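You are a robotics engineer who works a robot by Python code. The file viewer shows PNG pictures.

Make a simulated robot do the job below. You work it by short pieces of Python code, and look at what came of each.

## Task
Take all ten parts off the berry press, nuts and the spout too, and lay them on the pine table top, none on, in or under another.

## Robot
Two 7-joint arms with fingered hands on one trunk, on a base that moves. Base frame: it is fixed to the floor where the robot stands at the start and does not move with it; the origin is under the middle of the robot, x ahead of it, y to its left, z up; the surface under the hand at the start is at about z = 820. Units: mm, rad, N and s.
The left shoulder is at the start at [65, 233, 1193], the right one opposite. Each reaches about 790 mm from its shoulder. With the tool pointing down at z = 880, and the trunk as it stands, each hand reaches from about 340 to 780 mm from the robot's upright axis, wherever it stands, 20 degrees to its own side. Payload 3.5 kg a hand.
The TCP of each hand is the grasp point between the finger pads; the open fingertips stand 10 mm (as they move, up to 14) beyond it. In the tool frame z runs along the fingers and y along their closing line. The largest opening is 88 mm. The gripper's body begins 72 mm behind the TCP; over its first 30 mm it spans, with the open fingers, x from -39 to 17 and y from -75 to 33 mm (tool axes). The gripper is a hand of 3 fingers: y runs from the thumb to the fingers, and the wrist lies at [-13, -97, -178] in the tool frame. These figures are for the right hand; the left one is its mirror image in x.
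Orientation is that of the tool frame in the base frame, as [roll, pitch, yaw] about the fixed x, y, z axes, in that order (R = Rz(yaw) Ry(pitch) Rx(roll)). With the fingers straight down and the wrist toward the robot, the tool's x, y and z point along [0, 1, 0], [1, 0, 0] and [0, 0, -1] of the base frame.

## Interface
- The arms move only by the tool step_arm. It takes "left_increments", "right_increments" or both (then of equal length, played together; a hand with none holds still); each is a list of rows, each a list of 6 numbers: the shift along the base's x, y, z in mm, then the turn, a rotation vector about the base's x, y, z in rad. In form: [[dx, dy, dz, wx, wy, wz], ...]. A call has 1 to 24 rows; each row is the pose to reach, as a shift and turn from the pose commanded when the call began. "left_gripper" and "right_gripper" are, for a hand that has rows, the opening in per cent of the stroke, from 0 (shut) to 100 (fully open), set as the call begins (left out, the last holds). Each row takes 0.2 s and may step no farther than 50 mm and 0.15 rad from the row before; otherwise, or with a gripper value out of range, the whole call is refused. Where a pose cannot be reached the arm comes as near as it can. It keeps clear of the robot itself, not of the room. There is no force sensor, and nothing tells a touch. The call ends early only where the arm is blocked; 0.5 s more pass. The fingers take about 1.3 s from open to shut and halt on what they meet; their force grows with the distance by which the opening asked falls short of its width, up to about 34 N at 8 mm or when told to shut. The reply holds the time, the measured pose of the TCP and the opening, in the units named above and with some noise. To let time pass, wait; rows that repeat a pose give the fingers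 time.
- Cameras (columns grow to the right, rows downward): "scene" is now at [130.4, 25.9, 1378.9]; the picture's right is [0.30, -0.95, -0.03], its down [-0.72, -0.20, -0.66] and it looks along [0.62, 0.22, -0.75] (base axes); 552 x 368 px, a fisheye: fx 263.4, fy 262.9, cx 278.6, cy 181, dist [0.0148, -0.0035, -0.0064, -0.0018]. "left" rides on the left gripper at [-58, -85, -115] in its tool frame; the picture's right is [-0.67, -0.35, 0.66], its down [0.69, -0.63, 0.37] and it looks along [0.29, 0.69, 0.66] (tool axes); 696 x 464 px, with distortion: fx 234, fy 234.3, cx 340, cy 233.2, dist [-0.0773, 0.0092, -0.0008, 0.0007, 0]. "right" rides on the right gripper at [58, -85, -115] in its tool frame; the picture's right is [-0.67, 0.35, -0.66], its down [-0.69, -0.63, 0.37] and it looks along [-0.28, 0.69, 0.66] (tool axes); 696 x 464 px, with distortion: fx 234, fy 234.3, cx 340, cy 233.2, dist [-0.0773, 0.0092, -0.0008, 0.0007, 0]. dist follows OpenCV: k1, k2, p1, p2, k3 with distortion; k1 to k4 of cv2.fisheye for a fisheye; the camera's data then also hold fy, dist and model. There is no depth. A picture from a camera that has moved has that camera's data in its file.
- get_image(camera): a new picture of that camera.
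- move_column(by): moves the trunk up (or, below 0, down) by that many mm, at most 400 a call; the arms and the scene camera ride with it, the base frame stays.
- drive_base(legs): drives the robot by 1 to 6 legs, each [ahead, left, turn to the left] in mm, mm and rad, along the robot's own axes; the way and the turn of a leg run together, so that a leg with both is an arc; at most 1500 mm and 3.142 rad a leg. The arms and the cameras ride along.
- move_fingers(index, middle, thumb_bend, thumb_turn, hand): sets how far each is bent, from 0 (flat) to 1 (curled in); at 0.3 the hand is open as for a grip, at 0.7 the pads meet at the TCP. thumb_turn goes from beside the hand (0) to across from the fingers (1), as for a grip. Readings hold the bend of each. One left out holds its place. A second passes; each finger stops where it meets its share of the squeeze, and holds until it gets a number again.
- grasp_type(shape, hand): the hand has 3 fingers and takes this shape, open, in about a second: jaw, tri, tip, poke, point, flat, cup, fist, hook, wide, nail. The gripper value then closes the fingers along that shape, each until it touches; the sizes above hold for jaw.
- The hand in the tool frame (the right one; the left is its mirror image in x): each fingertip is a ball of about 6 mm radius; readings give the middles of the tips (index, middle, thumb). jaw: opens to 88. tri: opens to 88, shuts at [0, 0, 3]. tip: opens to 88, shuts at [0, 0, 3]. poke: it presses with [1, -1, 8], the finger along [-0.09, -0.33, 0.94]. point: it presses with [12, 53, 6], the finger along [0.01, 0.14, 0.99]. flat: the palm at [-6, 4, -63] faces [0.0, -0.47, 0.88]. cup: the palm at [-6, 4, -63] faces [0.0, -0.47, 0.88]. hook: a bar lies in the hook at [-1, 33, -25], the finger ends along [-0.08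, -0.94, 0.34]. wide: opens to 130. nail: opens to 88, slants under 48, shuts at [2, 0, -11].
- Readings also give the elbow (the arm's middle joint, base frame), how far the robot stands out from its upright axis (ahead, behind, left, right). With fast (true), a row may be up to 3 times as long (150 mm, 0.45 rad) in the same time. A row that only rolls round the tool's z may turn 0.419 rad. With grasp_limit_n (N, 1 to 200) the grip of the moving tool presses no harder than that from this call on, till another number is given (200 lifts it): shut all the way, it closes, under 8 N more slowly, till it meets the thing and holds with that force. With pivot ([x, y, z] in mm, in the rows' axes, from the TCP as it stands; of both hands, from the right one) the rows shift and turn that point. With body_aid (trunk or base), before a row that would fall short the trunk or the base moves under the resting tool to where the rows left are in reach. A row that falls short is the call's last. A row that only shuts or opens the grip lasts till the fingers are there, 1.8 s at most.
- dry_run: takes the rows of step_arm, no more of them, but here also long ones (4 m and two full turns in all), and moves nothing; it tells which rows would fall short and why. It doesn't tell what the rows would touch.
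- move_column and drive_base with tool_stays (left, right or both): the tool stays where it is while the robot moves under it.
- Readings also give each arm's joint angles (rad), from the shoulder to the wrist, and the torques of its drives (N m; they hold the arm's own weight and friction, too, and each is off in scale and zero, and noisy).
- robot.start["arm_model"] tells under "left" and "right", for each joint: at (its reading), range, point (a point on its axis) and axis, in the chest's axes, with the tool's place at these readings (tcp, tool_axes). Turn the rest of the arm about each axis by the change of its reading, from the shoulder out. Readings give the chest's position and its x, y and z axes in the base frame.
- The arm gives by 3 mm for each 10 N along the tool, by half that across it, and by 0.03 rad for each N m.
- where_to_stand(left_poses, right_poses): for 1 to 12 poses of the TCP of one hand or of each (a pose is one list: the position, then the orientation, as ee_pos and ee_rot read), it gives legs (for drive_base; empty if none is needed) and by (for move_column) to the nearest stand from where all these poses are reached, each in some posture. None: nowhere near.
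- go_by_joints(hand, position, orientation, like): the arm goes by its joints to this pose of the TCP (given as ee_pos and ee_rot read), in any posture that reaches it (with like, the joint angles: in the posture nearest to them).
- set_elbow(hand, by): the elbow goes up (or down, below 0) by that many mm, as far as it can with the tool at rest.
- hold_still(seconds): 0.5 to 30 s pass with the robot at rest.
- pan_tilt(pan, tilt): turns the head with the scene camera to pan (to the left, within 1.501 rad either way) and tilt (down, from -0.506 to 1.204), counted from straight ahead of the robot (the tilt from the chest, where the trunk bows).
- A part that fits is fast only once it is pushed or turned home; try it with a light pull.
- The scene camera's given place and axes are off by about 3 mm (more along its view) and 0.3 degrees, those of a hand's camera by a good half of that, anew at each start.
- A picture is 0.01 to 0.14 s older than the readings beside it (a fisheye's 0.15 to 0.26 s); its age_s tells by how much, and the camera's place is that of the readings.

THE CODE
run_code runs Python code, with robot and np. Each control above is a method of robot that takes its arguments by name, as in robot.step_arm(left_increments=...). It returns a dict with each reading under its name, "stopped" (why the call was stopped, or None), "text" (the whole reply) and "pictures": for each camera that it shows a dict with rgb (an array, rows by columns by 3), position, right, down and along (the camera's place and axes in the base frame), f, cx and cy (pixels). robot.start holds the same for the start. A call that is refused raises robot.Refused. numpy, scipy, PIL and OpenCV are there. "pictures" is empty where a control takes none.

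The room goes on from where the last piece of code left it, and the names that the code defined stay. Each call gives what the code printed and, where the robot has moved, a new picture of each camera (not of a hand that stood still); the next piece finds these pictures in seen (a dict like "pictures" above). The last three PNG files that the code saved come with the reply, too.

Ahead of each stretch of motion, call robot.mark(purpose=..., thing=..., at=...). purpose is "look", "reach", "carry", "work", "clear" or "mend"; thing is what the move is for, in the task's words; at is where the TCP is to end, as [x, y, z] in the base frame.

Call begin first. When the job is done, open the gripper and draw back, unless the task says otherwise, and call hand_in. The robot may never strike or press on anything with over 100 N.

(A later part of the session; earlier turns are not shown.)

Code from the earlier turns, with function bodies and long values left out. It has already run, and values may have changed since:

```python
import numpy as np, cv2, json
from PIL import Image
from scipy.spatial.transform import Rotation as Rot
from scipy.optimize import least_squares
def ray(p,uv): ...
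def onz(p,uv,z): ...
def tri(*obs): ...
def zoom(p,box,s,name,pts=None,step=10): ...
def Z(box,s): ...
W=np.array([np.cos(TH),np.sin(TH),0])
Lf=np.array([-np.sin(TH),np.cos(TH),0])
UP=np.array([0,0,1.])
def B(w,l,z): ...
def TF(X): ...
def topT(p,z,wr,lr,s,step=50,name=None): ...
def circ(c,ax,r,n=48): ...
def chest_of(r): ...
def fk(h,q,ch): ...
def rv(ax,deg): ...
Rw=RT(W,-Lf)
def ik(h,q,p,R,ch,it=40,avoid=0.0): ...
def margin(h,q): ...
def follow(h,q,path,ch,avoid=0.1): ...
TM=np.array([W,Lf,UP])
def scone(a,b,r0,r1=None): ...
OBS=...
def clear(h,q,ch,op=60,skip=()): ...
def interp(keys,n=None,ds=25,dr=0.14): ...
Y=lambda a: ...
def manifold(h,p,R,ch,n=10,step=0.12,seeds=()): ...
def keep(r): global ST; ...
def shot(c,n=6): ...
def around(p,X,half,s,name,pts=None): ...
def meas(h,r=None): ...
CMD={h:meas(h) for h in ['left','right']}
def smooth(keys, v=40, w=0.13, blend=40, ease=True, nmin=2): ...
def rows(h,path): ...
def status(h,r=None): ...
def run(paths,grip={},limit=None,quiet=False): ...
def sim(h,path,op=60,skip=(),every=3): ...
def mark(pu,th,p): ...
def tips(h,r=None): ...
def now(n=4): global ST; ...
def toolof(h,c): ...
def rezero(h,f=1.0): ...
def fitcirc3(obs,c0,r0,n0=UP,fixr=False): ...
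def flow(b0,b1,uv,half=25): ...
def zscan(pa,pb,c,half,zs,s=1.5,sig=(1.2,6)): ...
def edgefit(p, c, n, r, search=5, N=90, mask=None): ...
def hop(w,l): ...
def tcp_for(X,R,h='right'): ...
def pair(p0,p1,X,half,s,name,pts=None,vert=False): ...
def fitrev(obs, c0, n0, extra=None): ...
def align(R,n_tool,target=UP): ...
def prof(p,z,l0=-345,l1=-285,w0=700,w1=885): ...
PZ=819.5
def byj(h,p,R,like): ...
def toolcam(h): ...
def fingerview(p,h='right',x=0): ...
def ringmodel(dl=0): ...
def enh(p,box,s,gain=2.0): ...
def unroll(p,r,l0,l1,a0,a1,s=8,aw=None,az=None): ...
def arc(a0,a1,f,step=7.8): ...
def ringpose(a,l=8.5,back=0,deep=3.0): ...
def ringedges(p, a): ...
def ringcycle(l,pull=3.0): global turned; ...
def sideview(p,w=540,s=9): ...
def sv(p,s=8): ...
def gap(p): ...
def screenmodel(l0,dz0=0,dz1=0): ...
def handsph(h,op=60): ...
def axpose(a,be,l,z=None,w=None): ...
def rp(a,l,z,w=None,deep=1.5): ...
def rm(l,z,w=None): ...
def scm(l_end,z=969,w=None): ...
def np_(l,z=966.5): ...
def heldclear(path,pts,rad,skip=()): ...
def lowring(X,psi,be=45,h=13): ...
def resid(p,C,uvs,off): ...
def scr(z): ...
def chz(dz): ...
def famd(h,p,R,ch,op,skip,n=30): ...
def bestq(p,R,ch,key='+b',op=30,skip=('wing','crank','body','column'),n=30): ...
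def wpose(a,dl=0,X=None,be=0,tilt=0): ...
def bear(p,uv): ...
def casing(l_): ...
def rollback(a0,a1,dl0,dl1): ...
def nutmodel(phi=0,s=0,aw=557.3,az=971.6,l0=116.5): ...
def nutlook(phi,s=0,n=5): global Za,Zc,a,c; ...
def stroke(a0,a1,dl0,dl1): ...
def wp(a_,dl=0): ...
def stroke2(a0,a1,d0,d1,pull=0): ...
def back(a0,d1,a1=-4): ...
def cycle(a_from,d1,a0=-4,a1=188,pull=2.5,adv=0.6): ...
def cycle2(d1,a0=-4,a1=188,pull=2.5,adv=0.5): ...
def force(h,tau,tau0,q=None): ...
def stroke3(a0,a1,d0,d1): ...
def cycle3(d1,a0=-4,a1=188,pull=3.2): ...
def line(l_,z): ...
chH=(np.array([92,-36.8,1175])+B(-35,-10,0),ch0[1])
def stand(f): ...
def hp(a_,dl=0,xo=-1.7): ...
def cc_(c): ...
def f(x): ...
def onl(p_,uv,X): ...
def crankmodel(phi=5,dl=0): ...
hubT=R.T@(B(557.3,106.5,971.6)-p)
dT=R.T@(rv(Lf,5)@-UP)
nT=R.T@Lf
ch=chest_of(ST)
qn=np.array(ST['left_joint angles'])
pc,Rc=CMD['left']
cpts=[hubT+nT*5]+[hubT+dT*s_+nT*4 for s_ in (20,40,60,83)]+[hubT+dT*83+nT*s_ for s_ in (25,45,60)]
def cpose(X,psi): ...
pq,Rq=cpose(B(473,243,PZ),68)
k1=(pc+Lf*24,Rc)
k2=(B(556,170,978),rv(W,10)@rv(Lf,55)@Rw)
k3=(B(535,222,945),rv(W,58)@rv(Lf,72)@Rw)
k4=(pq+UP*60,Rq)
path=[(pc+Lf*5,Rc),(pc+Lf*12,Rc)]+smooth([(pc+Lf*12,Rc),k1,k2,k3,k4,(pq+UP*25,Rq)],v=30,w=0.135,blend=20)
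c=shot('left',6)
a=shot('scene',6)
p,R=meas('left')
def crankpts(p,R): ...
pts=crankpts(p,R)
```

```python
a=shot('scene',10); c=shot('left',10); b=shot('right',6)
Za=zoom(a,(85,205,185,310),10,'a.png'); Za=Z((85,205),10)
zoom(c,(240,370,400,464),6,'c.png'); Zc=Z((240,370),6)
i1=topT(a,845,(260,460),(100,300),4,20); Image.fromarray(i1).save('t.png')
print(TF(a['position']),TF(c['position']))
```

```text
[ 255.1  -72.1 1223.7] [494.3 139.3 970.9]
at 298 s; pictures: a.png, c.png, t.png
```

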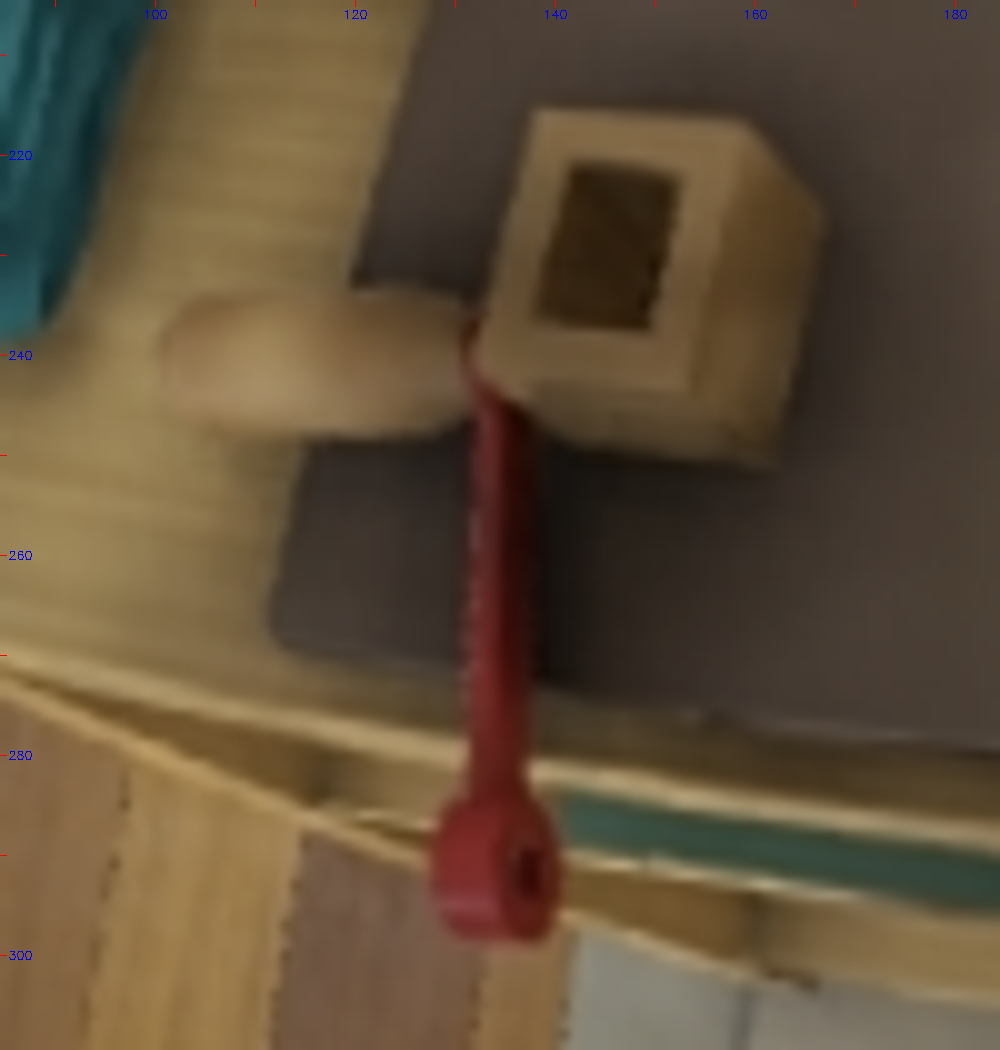

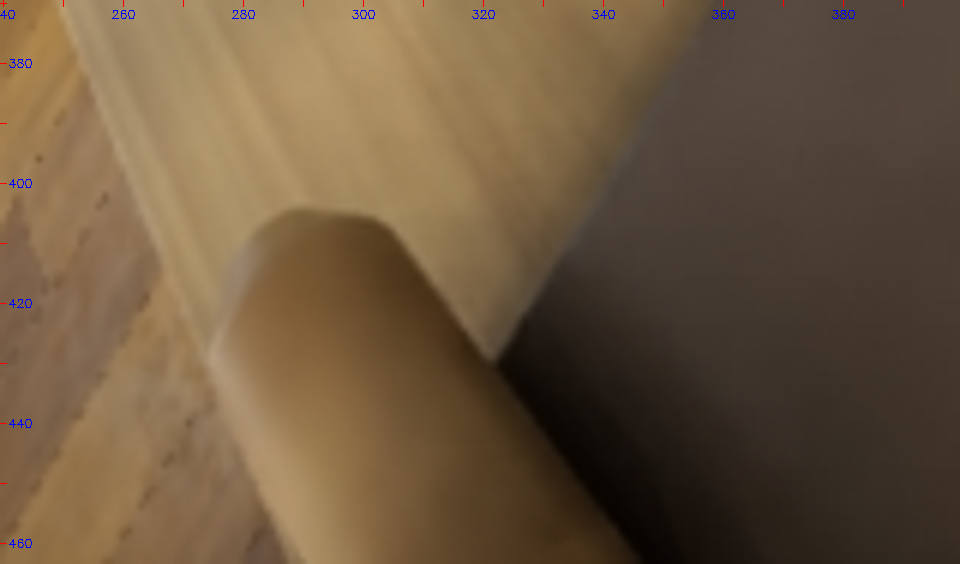

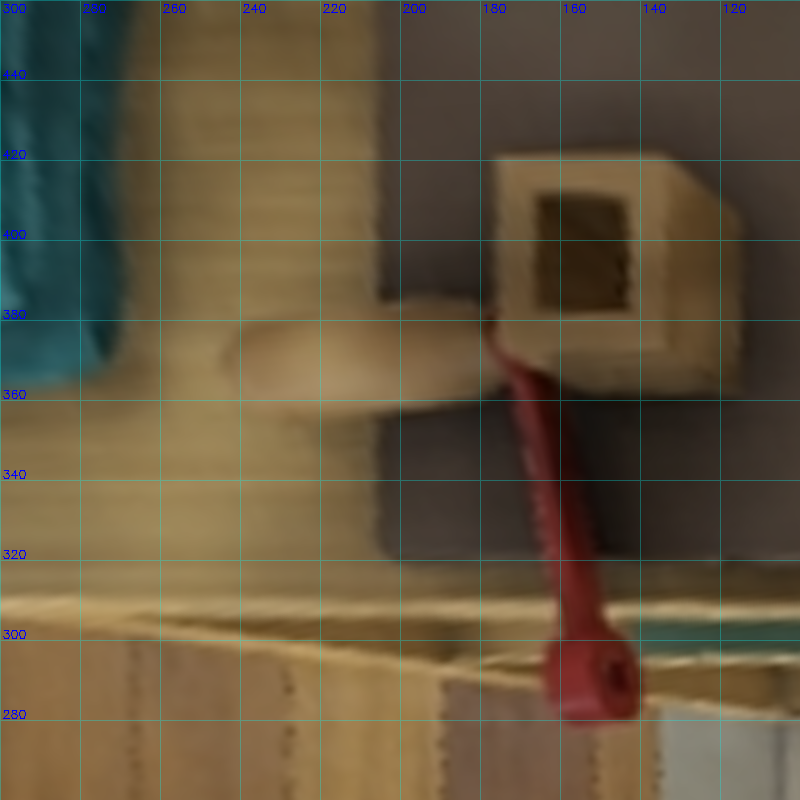

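```python
chn=chest_of(ST); print(TF(chn[0]),TF(chH[0]))
def standz(by):
    f=by/132.; fb=min(f,1.7)
    P=chn[0]+(chH[0]-chn[0])*[1,1,0]*fb+UP*by
    return P,Rot.from_rotvec(Rot.from_matrix(chH[1]@chn[1].T).as_rotvec()*fb).as_matrix()@chn[1]
for by in (130,200,260,320):
    cs=standz(by); print('by',by,TF(fk('left',qn,cs)[2][1]).round())
    for nm,X,R_ in [('grasp',B(371,206,845),Y(2)),('grasp lean15',B(371,206,845),rv(W,-15)@Y(2)),('place',B(426,257,832),Y(-53)),('auger grasp',B(557,-15,972),Y(0)),('auger place',B(638,335,835),Y(0)),('body grasp',B(557,72,971),rv(W,45)@Rw),('body place',B(610,246,885),rv(UP,-50)@rv(W,135)@Rw)]:
        print('  ',nm,famd('left',tcp_for(X,R_,'left'),R_,cs,26,('table','crank','auger','body','wing','mat'),16))
```

```text
[  93.3  -70.7 1043.1] [  43.8  -70.1 1175. ]
by 130 [  90.  169. 1170.]
   grasp -a m0.04 [ 0.8 -1.8  0.9] (30, 'sq') el[ 28. 287. 897.]
   grasp lean15 -a m0.11 [ 1.  -1.4  1. ] (31, 'sq') el[ 18. 376. 959.]
   place -a m0.08 [ 1.8 -2.8  0. ] (5, 'shirt') el[175. 185. 881.]
   auger grasp +b m0.53 [-2.3  1.1 -1.6] (45, 'column') el[ 374.  213. 1320.] | -a m0.66 [ 1.3 -2.2  1.9] (45, 'column') el[ 362.  244. 1046.]
   auger place +b m0.54 [-1.9  0.3 -2.4] (3, 'sheet') el[ 319.  376. 1196.] | -a m0.76 [ 0.8 -1.5  0.2] (3, 'sheet') el[275. 261. 948.]
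   body grasp +b m0.56 [-2.3  0.9 -2.3] (15, 'column') el[ 249.  398. 1050.] | -a m0.57 [ 1.4 -1.6  1.2] (15, 'column') el[234. 268. 924.]
   body place +b m0.11 [ 2.7  0.8 -1.9] (40, 'shirt') el[ 333.  347. 1259.] | -a m0.67 [ 0.7 -1.   0. ] (40, 'shirt') el[ 216.  402. 1024.]
by 200 [  64.  169. 1244.]
   grasp -a m0.30 [ 0.6 -1.5  0.5] (30, 'sq') el[ -4. 222. 951.]
   grasp lean15 -a m0.36 [ 0.9 -1.3  0.7] (31, 'sq') el[ -8. 302. 979.]
   place 
   auger grasp +b m0.45 [-2.4  1.  -1.5] (45, 'column') el[ 368.  196. 1338.] | -a m0.82 [ 1.  -1.9  1.6] (45, 'column') el[ 313.  232. 1080.]
   auger place -a m0.82 [ 0.7 -1.1  0. ] (3, 'sheet') el[ 264.  274. 1042.]
   body grasp +b m0.70 [-2.2  0.5 -2.1] (15, 'column') el[ 250.  393. 1154.] | -a m0.79 [ 1.3 -1.3  1. ] (15, 'column') el[ 199.  286. 1000.]
   body place +b m0.22 [ 2.6  0.7 -1.8] (40, 'shirt') el[ 332.  326. 1266.] | -a m0.87 [ 0.1 -0.6  1. ] (40, 'shirt') el[ 281.  381. 1203.]
by 260 [  54.  169. 1306.]
   grasp -a m0.51 [ 0.5 -1.3  0.4] (30, 'sq') el[ -13.  205. 1010.]
   grasp lean15 -a m0.58 [ 0.8 -1.2  0.4] (31, 'sq') el[ -14.  263. 1023.]
   place 
   auger grasp +b m0.38 [-2.5  0.9 -1.4] (45, 'column') el[ 367.  176. 1357.] | -a m0.80 [ 0.8 -1.7  1.6] (45, 'column') el[ 297.  232. 1131.]
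   auger place 
   body grasp +b m0.79 [-2.1  0.3 -2.2] (15, 'column') el[ 246.  373. 1187.] | -a m0.88 [ 0.4 -0.1  2.1] (15, 'column') el[ 280.  368. 1247.]
   body place +b m0.30 [ 2.6  0.7 -1.7] (40, 'shirt') el[ 324.  315. 1266.] | -a m0.83 [-0.1 -0.6  1.2] (40, 'shirt') el[ 283.  354. 1222.]
by 320 [  54.  169. 1366.]
   grasp -a m0.73 [ 0.4 -1.   0.6] (30, 'sq') el[  -4.  262. 1081.]
   grasp lean15 +b m0.44 [ 2.4  0.8 -0.7] (31, 'sq') el[ 245.  388. 1274.] | -a m0.79 [ 0.8 -0.9  0.4] (31, 'sq') el[  -4.  284. 1089.]
   place 
   auger grasp +b m0.32 [-2.5  0.8 -1.3] (45, 'column') el[ 369.  155. 1375.] | -a m0.84 [ 0.8 -1.4  1.6] (45, 'column') el[ 306.  233. 1205.]
   auger place 
   body grasp +b m0.87 [-1.9  0.1 -2.1] (15, 'column') el[ 266.  353. 1246.] | -a m0.86 [ 0.2 -0.   2.1] (15, 'column') el[ 274.  351. 1257.]
   body place +b m0.41 [ 2.4  0.6 -1.6] (40, 'shirt') el[ 315.  297. 1266.] | -a m1.04 [ 0.1 -0.3  0.1] (40, 'shirt') el[ 213.  318. 1155.]
at 298 s; pictures: none, as the robot has not moved
```

```python
OBS['crank']=(lambda f1,f2:(lambda P:np.minimum(f1(P),f2(P))))(scone((372,176,845),(370,242,845),12),scone((372,172,845),(285,156,840),11))
for by in (230,270):
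    cs=standz(by); pg,Rg=tcp_for(B(371,206,845),Y(2),'left'),Y(2)
    q,e=ik('left',np.array([0,0.5,0.3,2.0,0.5,-1.3,0.4]),pg,Rg,cs); 
    M=[x for x in manifold('left',pg,Rg,cs,20) if x[5]<0 and x[4]>-1]; q=max(M,key=lambda x:margin('left',x).min())
    for yw in (-53,-90):
        path=interp([(pg,Rg),(pg+UP*25,Rg),(B(426,257,860),Y(yw)),(B(426,257,835),Y(yw))],ds=10,dr=.1); Q,E=follow('left',q,path,cs)
        print(by,yw,q.round(2),Q[-1].round(2),E.max().round(4),min(margin('left',x).min() for x in Q).round(2),TF(fk('left',Q[-1],cs)[2][3]).round(),clear('left',Q[-1],cs,34,('table','crank'))[:2])
by=250; cs=standz(by); p0,R0=meas('left'); q0=np.array(ST['left_joint angles'])
for k in range(1,6): q0,e=ik('left',q0,p0+UP*by*k/5,R0,standz(by*k/5),avoid=.1)
print('after rise',q0.round(2),e)
res=[]
for X in (B(400,205,1000),B(430,205,1060),B(470,205,1100),B(500,160,1060),B(520,220,1050),B(450,150,1000)):
  for R_ in (Y(2),Y(30),rv(W,-30)@Y(2),rv(Lf,-30)@Y(2)):
    M=[q for q in manifold('left',X,R_,cs,12) if q[5]<0 and q[4]>-1 and margin('left',q).min()>0.25]
    for q in M[::3]:
        Q=q0+np.linspace(0,1,21)[:,None]*(q-q0)
        P=np.array([fk('left',x,cs)[0] for x in Q]); u=(P[-1]-P[0]); Ls=np.linalg.norm(u); u/=Ls
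        t=np.clip((P-P[0])@u,0,Ls); dev=np.linalg.norm((P-P[0])-np.outer(t,u),axis=1).max()
        res.append((round(dev),round(min(P[0,2],P[-1,2])-P[:,2].min()),TF(X).tolist(),(TM@R_[:,2]).round(1).tolist(),(TM@R_[:,1]).round(1).tolist(),q.round(2).tolist()))
res.sort()
for r in res[:8]: print(r)
```

```text
230 -53 [-0.28  0.11  0.01  2.1   0.52 -1.41  0.41] [ 0.04  0.57  0.01  1.58  1.52 -1.47 -0.56] 0.0 0.34 [  91.  331. 1022.] [(4, 'shirt', 12), (11, 'mat', 1)]
230 -90 [-0.28  0.11  0.01  2.1   0.52 -1.41  0.41] [ 0.26  0.65 -0.14  1.3   1.9  -1.84 -1.  ] 0.0 0.34 [ 154.  343. 1049.] [(-1, 'shirt', 11), (9, 'mat', 1)]
270 -53 [-0.29  0.15 -0.04  1.97  0.45 -1.23  0.4 ] [ 0.06  0.63 -0.14  1.44  1.53 -1.25 -0.69] 0.0 0.46 [  96.  343. 1071.] [(4, 'shirt', 12), (11, 'mat', 1)]
270 -90 [-0.29  0.15 -0.04  1.97  0.45 -1.23  0.4 ] [ 0.29  0.66 -0.27  1.15  1.89 -1.66 -1.17] 0.0 0.46 [ 163.  342. 1093.] [(-1, 'shirt', 11), (9, 'mat', 1)]
after rise [ 1.54  1.24 -1.63  2.03 -2.66  2.06 -1.52] 1.0232072159522055e-06
(52, 0, [400.0, 205.0, 1000.0], [0.0, -0.5, -0.9], [1.0, 0.0, -0.0], [1.42, 1.58, -2.18, 2.2, -0.23, -0.33, 2.69])
(65, 0, [400.0, 205.0, 1000.0], [0.0, -0.5, -0.9], [1.0, 0.0, -0.0], [1.27, 1.61, -2.0, 2.21, -0.05, -0.31, 2.48])
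(69, 0, [450.0, 150.0, 1000.0], [0.0, -0.5, -0.9], [1.0, 0.0, -0.0], [1.49, 1.34, -2.15, 2.11, 0.02, -0.44, 2.68])
(80, 0, [450.0, 150.0, 1000.0], [0.0, -0.5, -0.9], [1.0, 0.0, -0.0], [1.36, 1.38, -1.98, 2.12, 0.2, -0.44, 2.45])
(81, 0, [400.0, 205.0, 1000.0], [0.0, -0.5, -0.9], [1.0, 0.0, -0.0], [1.12, 1.63, -1.82, 2.21, 0.13, -0.31, 2.28])
(89, 1, [430.0, 205.0, 1060.0], [0.0, -0.5, -0.9], [1.0, 0.0, -0.0], [1.65, 1.64, -2.21, 2.2, 0.53, -0.24, 2.0])
(90, 8, [500.0, 160.0, 1060.0], [0.0, -0.5, -0.9], [1.0, 0.0, -0.0], [1.77, 1.32, -2.29, 2.0, 0.27, -0.22, 2.48])
(94, 0, [450.0, 150.0, 1000.0], [0.0, -0.5, -0.9], [1.0, 0.0, -0.0], [1.22, 1.4, -1.8, 2.12, 0.37, -0.45, 2.24])
at 298 s; pictures: none, as the robot has not moved
```

```python
mark('mend','crank',B(371,197,848))
r=keep(robot.move_column(by=250)); print(r['stopped'],r['text'][-330:])
for h in('left','right'): CMD[h]=meas(h); status(h)
cs=chest_of(ST); q0=np.array(ST['left_joint angles']); pg,Rg=tcp_for(B(371,197,844),Y(2),'left'),Y(2)
res=[]
for X in (B(385,200,960),B(410,200,1000),B(440,200,1040)):
  for R_ in (Y(2),rv(W,-15)@Y(2),rv(W,-30)@Y(2)):
    M=[q for q in manifold('left',X,R_,cs,14) if q[5]<0 and q[4]>-1 and margin('left',q).min()>0.25]
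    for q in M[::2]:
        Q=q0+np.linspace(0,1,21)[:,None]*(q-q0)
        P=np.array([fk('left',x,cs)[0] for x in Q]); u=(P[-1]-P[0]); Ls=np.linalg.norm(u); u/=Ls
        t=np.clip((P-P[0])@u,0,Ls); dev=np.linalg.norm((P-P[0])-np.outer(t,u),axis=1).max(); sink=min(P[0,2],P[-1,2])-P[:,2].min()
        if dev>175 or sink>35: continue
        Q2,E=follow('left',q,interp([(X,R_),(pg+UP*50,Rg),(pg,Rg)],ds=12,dr=.1),cs)
        res.append((-round(min(margin('left',x).min() for x in Q2),2),round(dev),round(sink),TF(X).tolist(),(TM@R_[:,2]).round(1).tolist(),q.round(2).tolist(),Q2[-1].round(2).tolist(),min(clear('left',x,cs,20)[0] for x in Q)))
res.sort()
for r in res[:14]: print(r)
```

```text
None 03]
right_elbow: [386.2, -466.7, 1333.6]
trunk travel left (down, up): [-379.0, 76.0]
robot x, y, heading: [51.8, -56.4, 0.268]
stands out: [585.0, 255.0, 523.0, 551.0]
chest position: [34.0, -64.4, 1303.0]
chest axes: [[0.9644, 0.2637, -0.0195], [-0.2637, 0.9646, 0.0002], [0.0188, 0.0049, 0.9998]]
head pan, tilt: [0.028, 0.719]
left t 301.6 at [ 474.7  242.9 1104.9] off [0. 0. 0.] rot off [0. 0. 0.] grip 0.1 q [ 1.64  1.24 -1.76  2.06 -2.6   1.96 -1.41] elbow [ 274.  380. 1396.] chest z 1303.0
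right t 301.6 at [ 557.  -341.7 1204. ] off [0. 0. 0.] rot off [0. 0. 0.] grip 72.6 q [ 1.17  1.29 -0.87  1.84  1.68 -1.45  1.09] elbow [ 247. -553. 1334.] chest z 1303.0
(np.float64(-0.3), 165, 0, [385.0, 200.0, 960.0], [0.0, -0.5, -0.9], [0.15, 1.44, -0.79, 2.16, 0.67, -0.44, 1.54], [0.16, 1.04, -0.94, 2.05, 0.36, -1.16, 1.63], (84, 'wall', 36))
(np.float64(-0.29), 56, 0, [385.0, 200.0, 960.0], [0.0, -0.5, -0.9], [1.07, 1.53, -1.92, 2.17, -0.35, -0.41, 2.74], [0.97, 1.11, -1.97, 2.05, 0.24, -1.17, 2.42], (86, 'sq', 5))
(np.float64(-0.29), 66, 0, [385.0, 200.0, 960.0], [0.0, -0.5, -0.9], [0.96, 1.55, -1.79, 2.17, -0.25, -0.39, 2.61], [0.91, 1.13, -1.89, 2.05, 0.25, -1.16, 2.35], (87, 'sq', 5))
(np.float64(-0.29), 76, 0, [385.0, 200.0, 960.0], [0.0, -0.5, -0.9], [0.85, 1.55, -1.66, 2.17, -0.15, -0.38, 2.48], [0.84, 1.15, -1.8, 2.06, 0.26, -1.16, 2.28], (87, 'sq', 5))
(np.float64(-0.29), 124, 0, [385.0, 200.0, 960.0], [0.0, -0.5, -0.9], [0.43, 1.53, -1.15, 2.17, 0.31, -0.37, 1.94], [0.45, 1.14, -1.31, 2.06, 0.31, -1.15, 1.93], (85, 'wall', 36))
(np.float64(-0.29), 137, 0, [385.0, 200.0, 960.0], [0.0, -0.5, -0.9], [0.34, 1.5, -1.03, 2.17, 0.43, -0.39, 1.81], [0.34, 1.12, -1.18, 2.05, 0.33, -1.15, 1.83], (85, 'wall', 36))
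(np.float64(-0.29), 150, 0, [385.0, 200.0, 960.0], [0.0, -0.5, -0.9], [0.24, 1.48, -0.91, 2.16, 0.55, -0.41, 1.67], [0.25, 1.08, -1.06, 2.05, 0.34, -1.15, 1.73], (85, 'wall', 36))
(np.float64(-0.28), 54, 0, [410.0, 200.0, 1000.0], [0.0, -0.5, -0.9], [1.38, 1.56, -2.13, 2.18, -0.23, -0.35, 2.71], [1.0, 1.1, -2.01, 2.05, 0.24, -1.17, 2.44], (90, 'wall', 36))
(np.float64(-0.28), 63, 0, [410.0, 200.0, 1000.0], [0.0, -0.5, -0.9], [1.28, 1.58, -2.01, 2.19, -0.12, -0.33, 2.57], [0.96, 1.12, -1.95, 2.05, 0.24, -1.17, 2.4], (89, 'wall', 36))
(np.float64(-0.28), 87, 0, [385.0, 200.0, 960.0], [0.0, -0.5, -0.9], [0.74, 1.55, -1.53, 2.17, -0.04, -0.37, 2.35], [0.75, 1.16, -1.69, 2.06, 0.27, -1.16, 2.2], (86, 'wall', 36))
(np.float64(-0.28), 99, 0, [385.0, 200.0, 960.0], [0.0, -0.5, -0.9], [0.64, 1.55, -1.4, 2.17, 0.07, -0.36, 2.21], [0.65, 1.16, -1.57, 2.06, 0.28, -1.15, 2.11], (86, 'wall', 36))
(np.float64(-0.28), 111, 0, [385.0, 200.0, 960.0], [0.0, -0.5, -0.9], [0.53, 1.54, -1.27, 2.17, 0.19, -0.37, 2.08], [0.55, 1.16, -1.44, 2.06, 0.3, -1.15, 2.02], (86, 'wall', 36))
(np.float64(-0.28), 141, 0, [410.0, 200.0, 1000.0], [0.0, -0.5, -0.9], [0.52, 1.57, -1.1, 2.19, 0.67, -0.4, 1.69], [0.36, 1.12, -1.2, 2.05, 0.33, -1.15, 1.84], (86, 'wall', 36))
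(np.float64(-0.28), 153, 0, [410.0, 200.0, 1000.0], [0.0, -0.5, -0.9], [0.41, 1.55, -0.96, 2.18, 0.77, -0.43, 1.58], [0.27, 1.09, -1.08, 2.05, 0.34, -1.15, 1.74], (86, 'wall', 36))
at 302 s; pictures: scene, right, left
```

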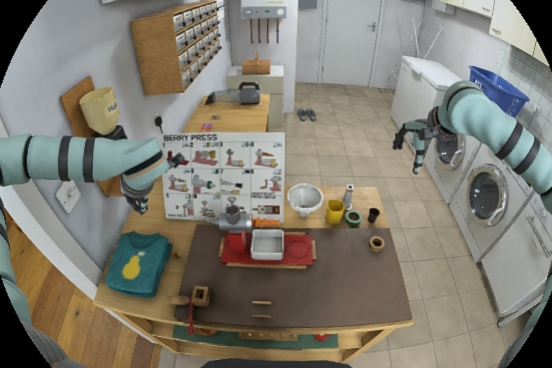

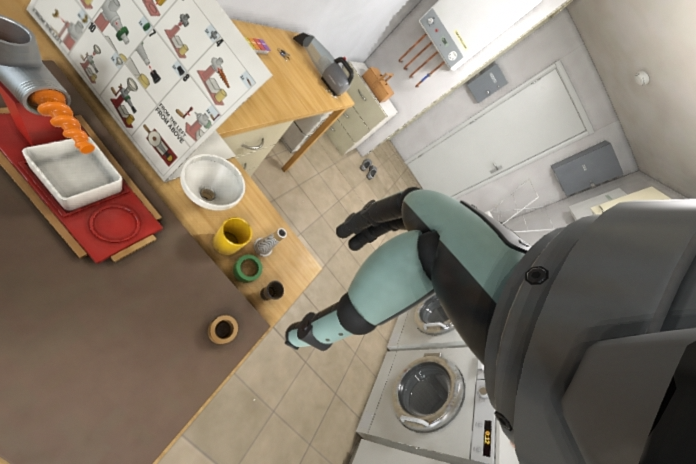

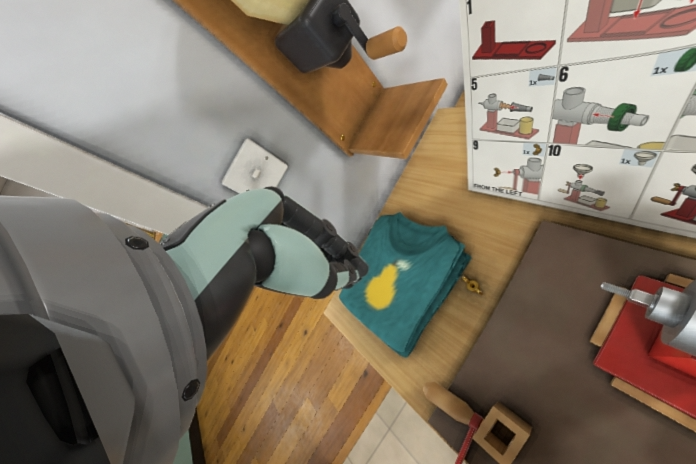

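```python
aL,cL,ZaL,ZcL=a,c,Za,Zc
c=shot('left',8); a=shot('scene',8)
Zc=around(c,B(360,200,845),(50,45),11,'c.png'); Za=around(a,B(345,195,845),(30,30),16,'a.png')
X,R_=B(385,200,975),rv(W,-27)@Y(2)
q,e=ik('left',np.array([0.3,1.48,-0.98,2.17,0.5,-0.42,1.75]),X,R_,cs); print(q.round(2),e); qflip=q
Q=q0+np.linspace(0,1,21)[:,None]*(q-q0); P=np.array([fk('left',x,cs)[0] for x in Q]); print([TF(x).round().tolist() for x in P[::4]],min(clear('left',x,cs,20)[0] for x in Q))
path=interp([(X,R_),(pg+UP*50,Rg),(pg,Rg),(pg+UP*22+Lf*10,Rg),(B(420,252,860),Y(-53)),(B(420,252,835),Y(-53))],ds=15,dr=.15)
Q2,E=follow('left',q,path,cs)
for x,(p_,_) in list(zip(Q2,path))[::3]: print(TF(p_).round(),x.round(2),TF(fk('left',x,cs)[2][3]).round(),round(margin('left',x).min(),2))
```

```text
c.png box (398, 364, 498, 454) scale 11
a.png box (150, 278, 210, 338) scale 16
[ 0.33  1.53 -0.98  2.23  0.54 -0.49  1.76] 7.614265580899557e-06
[[472.0, 241.0, 1106.0], [405.0, 158.0, 1039.0], [375.0, 87.0, 1042.0], [394.0, 76.0, 1056.0], [415.0, 124.0, 1032.0], [385.0, 200.0, 975.0]] (85, 'wall', 36)
[383. 199. 962.] [ 0.34  1.49 -0.99  2.24  0.53 -0.62  1.77] [ 120.  462. 1266.] 0.28
[376. 197. 923.] [ 0.35  1.33 -1.05  2.24  0.5  -1.01  1.79] [ 134.  449. 1221.] 0.27
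[371. 196. 885.] [ 0.34  1.18 -1.11  2.17  0.44 -1.23  1.8 ] [ 142.  431. 1180.] 0.34
[371. 196. 847.] [ 0.31  1.1  -1.13  2.05  0.34 -1.15  1.79] [ 139.  421. 1158.] 0.46
[378. 212. 868.] [ 0.36  1.23 -1.16  2.08  0.36 -0.97  1.64] [ 142.  437. 1194.] 0.44
[399. 232. 864.] [ 0.6   1.32 -1.4   1.9   0.41 -0.41  1.12] [ 171.  441. 1236.] 0.61
[420. 252. 860.] [ 1.12  1.24 -2.06  1.64  0.48  0.18  0.69] [ 245.  411. 1285.] 0.5
at 302 s; pictures: c.png, a.png
```

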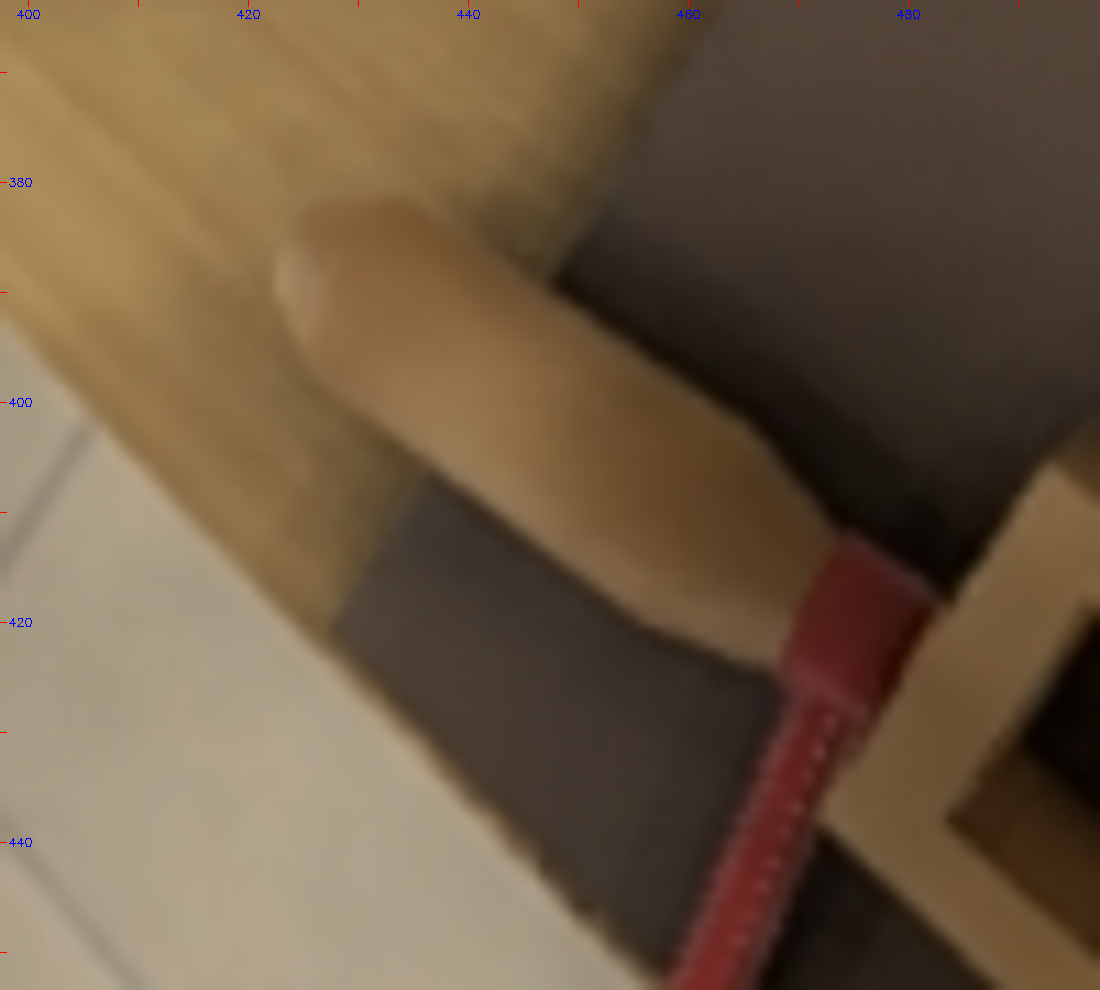

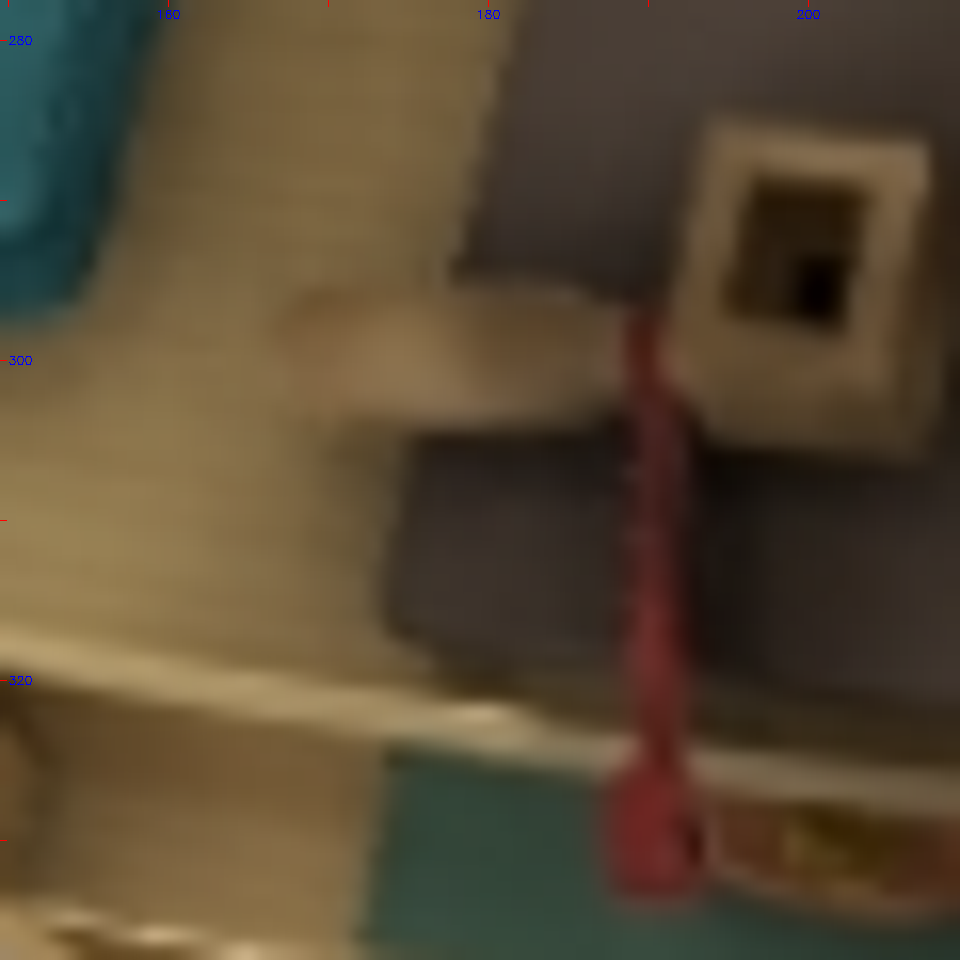

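```python
sil=[(cc_(c),[Zc(555,290),Zc(750,420),Zc(430,475),Zc(640,620)]),(aL,[ZaL(250,291),ZaL(400,285),ZaL(250,437),ZaL(380,440)]),(cc_(cL),[ZcL(500,365),ZcL(630,550),ZcL(215,370),ZcL(295,555)])]
def f(x):
    H=B(x[0],200,x[1]); u=Lf+W*x[2]+UP*x[3]; r=[]
    for p_,uvs in sil:
        for uv in uvs:
            v=ray(p_,uv); nrm=np.cross(v,u); nrm/=np.linalg.norm(nrm); r.append(abs((H-p_['position'])@nrm)-x[4])
    return r
s=least_squares(f,[371,845,0,0,12],x_scale=[1,1,.02,.02,1]); print(s.x.round(2),s.fun.round(1))
HU=Lf+W*s.x[2]+UP*s.x[3]; HU/=np.linalg.norm(HU); H0=B(s.x[0],200,s.x[1])
def ont(p_,uv):
    v=ray(p_,uv); t=np.linalg.lstsq(np.c_[v,-HU],H0-p_['position'],rcond=None)[0]; return round(200+t[1],1)
print('end',ont(cc_(c),Zc(288,280)),ont(aL,ZaL(170,360)),'root',ont(cc_(c),Zc(810,605)),'boss end',ont(cc_(c),Zc(905,660)))
print('hub',TF(tri((aL,ZaL(495,868)),(a,Za(655,835)))[0]),TF(onz(aL,ZaL(495,868),840)))
mark('mend','crank',pg)
r=byj('left',X,R_,qflip); print(r['stopped'])
```

```text
[ 3.6820e+02  8.4998e+02 -1.1000e-01 -7.0000e-02  1.2860e+01] [-2.2 -0.7  3.1  0.5  0.7  0.6 -1.4 -0.5  0.7  1.5 -1.3 -1.1]
end 238.5 238.4 root 172.6 boss end 162.5
hub [291.9 157.5 836.2] [291.1 154.9 840. ]
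left t 304.8 at [384.1 200.4 974.1] off [-0.9  0.4 -0.9] rot off [-0.2  0.3  0.1] grip 0.1 q [ 0.31  1.53 -0.96  2.23  0.56 -0.5   1.74] elbow [ 114.  466. 1277.] chest z 1303.2
None
at 305 s; pictures: scene, left
```

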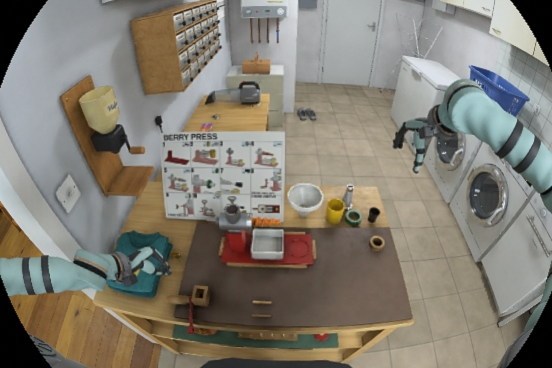

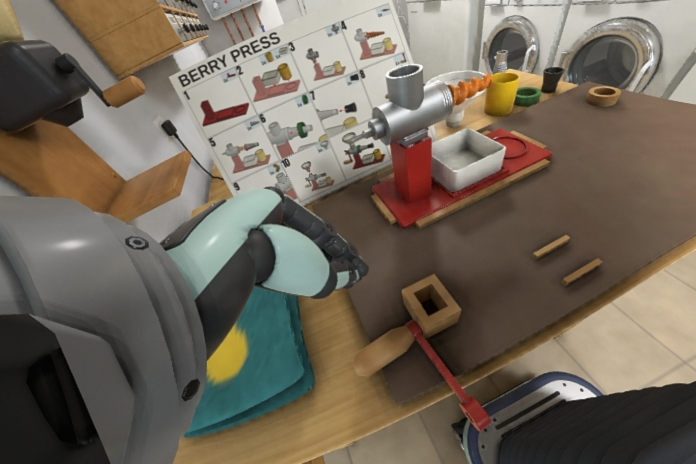

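```python
import inspect
cl=cc_(shot('left',8)); cs=shot('scene',8)
status('left')
from PIL import Image
Image.fromarray(cl['rgb'].astype(np.uint8)).resize((1392,928),Image.LANCZOS).save('l_full.png')
zl=around(cl,B(345,190,845),(120,100),5,'l_zoom.png')
zs=around(cs,B(345,190,845),(70,60),8,'s_zoom.png')
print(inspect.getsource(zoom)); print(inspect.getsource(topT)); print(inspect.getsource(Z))
print('sil',sil); print(H0,HU,pg,TF(pg))
```

```text
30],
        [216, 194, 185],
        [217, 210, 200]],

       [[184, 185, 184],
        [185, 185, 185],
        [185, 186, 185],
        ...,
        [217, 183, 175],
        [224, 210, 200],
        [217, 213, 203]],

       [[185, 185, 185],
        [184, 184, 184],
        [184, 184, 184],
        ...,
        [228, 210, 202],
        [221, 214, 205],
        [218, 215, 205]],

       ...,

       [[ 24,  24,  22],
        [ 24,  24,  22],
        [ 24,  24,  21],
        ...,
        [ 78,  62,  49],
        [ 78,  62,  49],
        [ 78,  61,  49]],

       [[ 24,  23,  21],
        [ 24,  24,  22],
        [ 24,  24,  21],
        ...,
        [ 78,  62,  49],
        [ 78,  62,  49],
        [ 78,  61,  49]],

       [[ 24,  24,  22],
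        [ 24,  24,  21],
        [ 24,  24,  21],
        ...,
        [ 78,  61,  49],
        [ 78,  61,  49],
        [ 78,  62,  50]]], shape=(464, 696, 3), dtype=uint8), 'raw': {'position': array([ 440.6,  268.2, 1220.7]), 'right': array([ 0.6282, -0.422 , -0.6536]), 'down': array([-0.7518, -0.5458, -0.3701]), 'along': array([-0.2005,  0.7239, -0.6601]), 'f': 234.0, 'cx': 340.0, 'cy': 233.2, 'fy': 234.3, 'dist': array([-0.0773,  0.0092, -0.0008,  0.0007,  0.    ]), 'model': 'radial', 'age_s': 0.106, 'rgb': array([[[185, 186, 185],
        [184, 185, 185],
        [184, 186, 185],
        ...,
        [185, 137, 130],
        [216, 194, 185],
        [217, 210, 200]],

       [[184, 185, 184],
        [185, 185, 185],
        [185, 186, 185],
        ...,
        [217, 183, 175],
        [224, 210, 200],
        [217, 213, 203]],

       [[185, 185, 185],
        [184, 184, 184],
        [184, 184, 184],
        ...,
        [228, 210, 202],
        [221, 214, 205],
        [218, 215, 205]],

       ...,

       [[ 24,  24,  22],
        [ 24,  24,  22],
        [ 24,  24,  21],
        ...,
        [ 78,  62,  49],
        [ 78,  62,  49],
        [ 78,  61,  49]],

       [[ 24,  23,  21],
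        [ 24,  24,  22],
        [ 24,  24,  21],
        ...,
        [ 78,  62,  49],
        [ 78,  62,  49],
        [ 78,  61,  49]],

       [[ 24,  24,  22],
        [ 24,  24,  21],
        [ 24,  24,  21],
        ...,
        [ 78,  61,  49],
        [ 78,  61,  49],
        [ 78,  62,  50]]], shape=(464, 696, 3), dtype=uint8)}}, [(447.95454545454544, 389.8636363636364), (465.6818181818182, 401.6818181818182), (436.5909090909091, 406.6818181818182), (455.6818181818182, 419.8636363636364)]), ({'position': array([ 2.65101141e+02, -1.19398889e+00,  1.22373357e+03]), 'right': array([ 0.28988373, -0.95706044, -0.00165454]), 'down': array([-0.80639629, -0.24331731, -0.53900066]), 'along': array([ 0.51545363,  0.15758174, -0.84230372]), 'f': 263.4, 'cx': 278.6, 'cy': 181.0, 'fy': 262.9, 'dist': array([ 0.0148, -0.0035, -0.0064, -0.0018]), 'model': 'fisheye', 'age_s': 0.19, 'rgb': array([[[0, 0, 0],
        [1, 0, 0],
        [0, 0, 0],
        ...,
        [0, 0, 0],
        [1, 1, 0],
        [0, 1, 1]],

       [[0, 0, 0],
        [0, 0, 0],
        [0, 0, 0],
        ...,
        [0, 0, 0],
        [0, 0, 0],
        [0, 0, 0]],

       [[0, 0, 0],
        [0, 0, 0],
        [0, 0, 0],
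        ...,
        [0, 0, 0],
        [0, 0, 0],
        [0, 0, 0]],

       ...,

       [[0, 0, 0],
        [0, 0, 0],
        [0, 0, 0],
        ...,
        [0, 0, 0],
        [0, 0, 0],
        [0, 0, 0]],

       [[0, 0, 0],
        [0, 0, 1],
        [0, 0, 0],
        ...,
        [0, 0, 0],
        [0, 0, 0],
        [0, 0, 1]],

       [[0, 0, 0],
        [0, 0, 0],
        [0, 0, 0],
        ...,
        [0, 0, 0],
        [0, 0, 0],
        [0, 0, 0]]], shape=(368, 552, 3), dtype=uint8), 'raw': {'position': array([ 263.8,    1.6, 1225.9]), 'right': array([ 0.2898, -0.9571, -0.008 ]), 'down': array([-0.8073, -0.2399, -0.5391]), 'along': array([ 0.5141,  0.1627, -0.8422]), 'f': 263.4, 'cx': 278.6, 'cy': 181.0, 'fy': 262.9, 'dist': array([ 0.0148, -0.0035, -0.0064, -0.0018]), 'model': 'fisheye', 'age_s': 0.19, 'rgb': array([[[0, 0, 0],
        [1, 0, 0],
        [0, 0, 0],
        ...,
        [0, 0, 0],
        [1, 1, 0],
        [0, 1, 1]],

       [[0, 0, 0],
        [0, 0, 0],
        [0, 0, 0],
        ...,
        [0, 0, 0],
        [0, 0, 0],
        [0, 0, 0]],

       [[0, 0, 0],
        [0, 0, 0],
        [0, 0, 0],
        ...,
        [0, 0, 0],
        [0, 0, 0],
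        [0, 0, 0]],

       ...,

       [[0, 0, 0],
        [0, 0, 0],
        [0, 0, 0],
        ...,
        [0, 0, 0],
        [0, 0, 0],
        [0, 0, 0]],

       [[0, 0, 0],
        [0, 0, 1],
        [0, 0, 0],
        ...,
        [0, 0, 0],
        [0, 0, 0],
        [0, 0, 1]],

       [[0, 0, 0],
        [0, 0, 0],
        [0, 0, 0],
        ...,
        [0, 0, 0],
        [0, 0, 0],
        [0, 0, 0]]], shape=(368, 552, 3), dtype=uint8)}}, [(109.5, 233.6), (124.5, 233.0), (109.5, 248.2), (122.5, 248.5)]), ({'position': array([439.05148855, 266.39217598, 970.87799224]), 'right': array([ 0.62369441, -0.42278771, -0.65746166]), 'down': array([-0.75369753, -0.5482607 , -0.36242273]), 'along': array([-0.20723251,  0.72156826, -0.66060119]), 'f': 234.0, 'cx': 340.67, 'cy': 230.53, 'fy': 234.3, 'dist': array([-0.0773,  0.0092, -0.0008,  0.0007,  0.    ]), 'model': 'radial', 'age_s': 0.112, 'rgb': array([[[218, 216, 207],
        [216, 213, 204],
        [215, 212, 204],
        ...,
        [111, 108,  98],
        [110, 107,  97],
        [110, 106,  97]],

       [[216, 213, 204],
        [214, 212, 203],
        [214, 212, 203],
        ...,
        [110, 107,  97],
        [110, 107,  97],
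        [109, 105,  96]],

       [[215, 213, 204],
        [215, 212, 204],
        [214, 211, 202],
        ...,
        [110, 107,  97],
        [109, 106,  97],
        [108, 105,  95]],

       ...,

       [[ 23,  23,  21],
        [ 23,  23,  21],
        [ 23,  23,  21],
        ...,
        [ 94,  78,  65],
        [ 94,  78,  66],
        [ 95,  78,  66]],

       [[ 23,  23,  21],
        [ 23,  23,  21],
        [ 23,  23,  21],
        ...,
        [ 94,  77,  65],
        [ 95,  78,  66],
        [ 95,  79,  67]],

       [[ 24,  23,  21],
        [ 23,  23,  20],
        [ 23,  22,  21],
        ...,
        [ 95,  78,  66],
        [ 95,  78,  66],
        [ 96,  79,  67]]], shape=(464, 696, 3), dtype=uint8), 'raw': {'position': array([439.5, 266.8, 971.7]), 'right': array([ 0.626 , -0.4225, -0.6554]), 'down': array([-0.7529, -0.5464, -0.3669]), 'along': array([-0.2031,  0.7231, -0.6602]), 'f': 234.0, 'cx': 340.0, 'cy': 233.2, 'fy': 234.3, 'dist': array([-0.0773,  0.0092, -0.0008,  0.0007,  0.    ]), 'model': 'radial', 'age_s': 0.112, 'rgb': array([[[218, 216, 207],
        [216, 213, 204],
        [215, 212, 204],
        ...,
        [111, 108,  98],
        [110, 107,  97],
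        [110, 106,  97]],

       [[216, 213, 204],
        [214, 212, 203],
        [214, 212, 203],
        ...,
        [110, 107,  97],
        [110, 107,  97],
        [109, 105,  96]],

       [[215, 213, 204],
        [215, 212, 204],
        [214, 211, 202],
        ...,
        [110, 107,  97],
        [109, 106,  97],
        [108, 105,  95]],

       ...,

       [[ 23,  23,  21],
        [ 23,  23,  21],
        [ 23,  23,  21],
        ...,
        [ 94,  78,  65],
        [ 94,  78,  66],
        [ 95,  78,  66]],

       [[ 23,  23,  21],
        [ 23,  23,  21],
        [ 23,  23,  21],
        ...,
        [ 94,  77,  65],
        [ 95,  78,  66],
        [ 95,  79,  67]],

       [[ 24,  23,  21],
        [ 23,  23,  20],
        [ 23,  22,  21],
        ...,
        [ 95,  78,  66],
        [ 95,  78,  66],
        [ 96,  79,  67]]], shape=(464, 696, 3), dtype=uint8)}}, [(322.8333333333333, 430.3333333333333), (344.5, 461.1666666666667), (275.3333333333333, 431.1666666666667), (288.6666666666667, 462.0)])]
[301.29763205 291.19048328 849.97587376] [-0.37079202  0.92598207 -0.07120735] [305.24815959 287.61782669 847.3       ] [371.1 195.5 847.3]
at 305 s; pictures: l_full.png, l_zoom.png, s_zoom.png
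```

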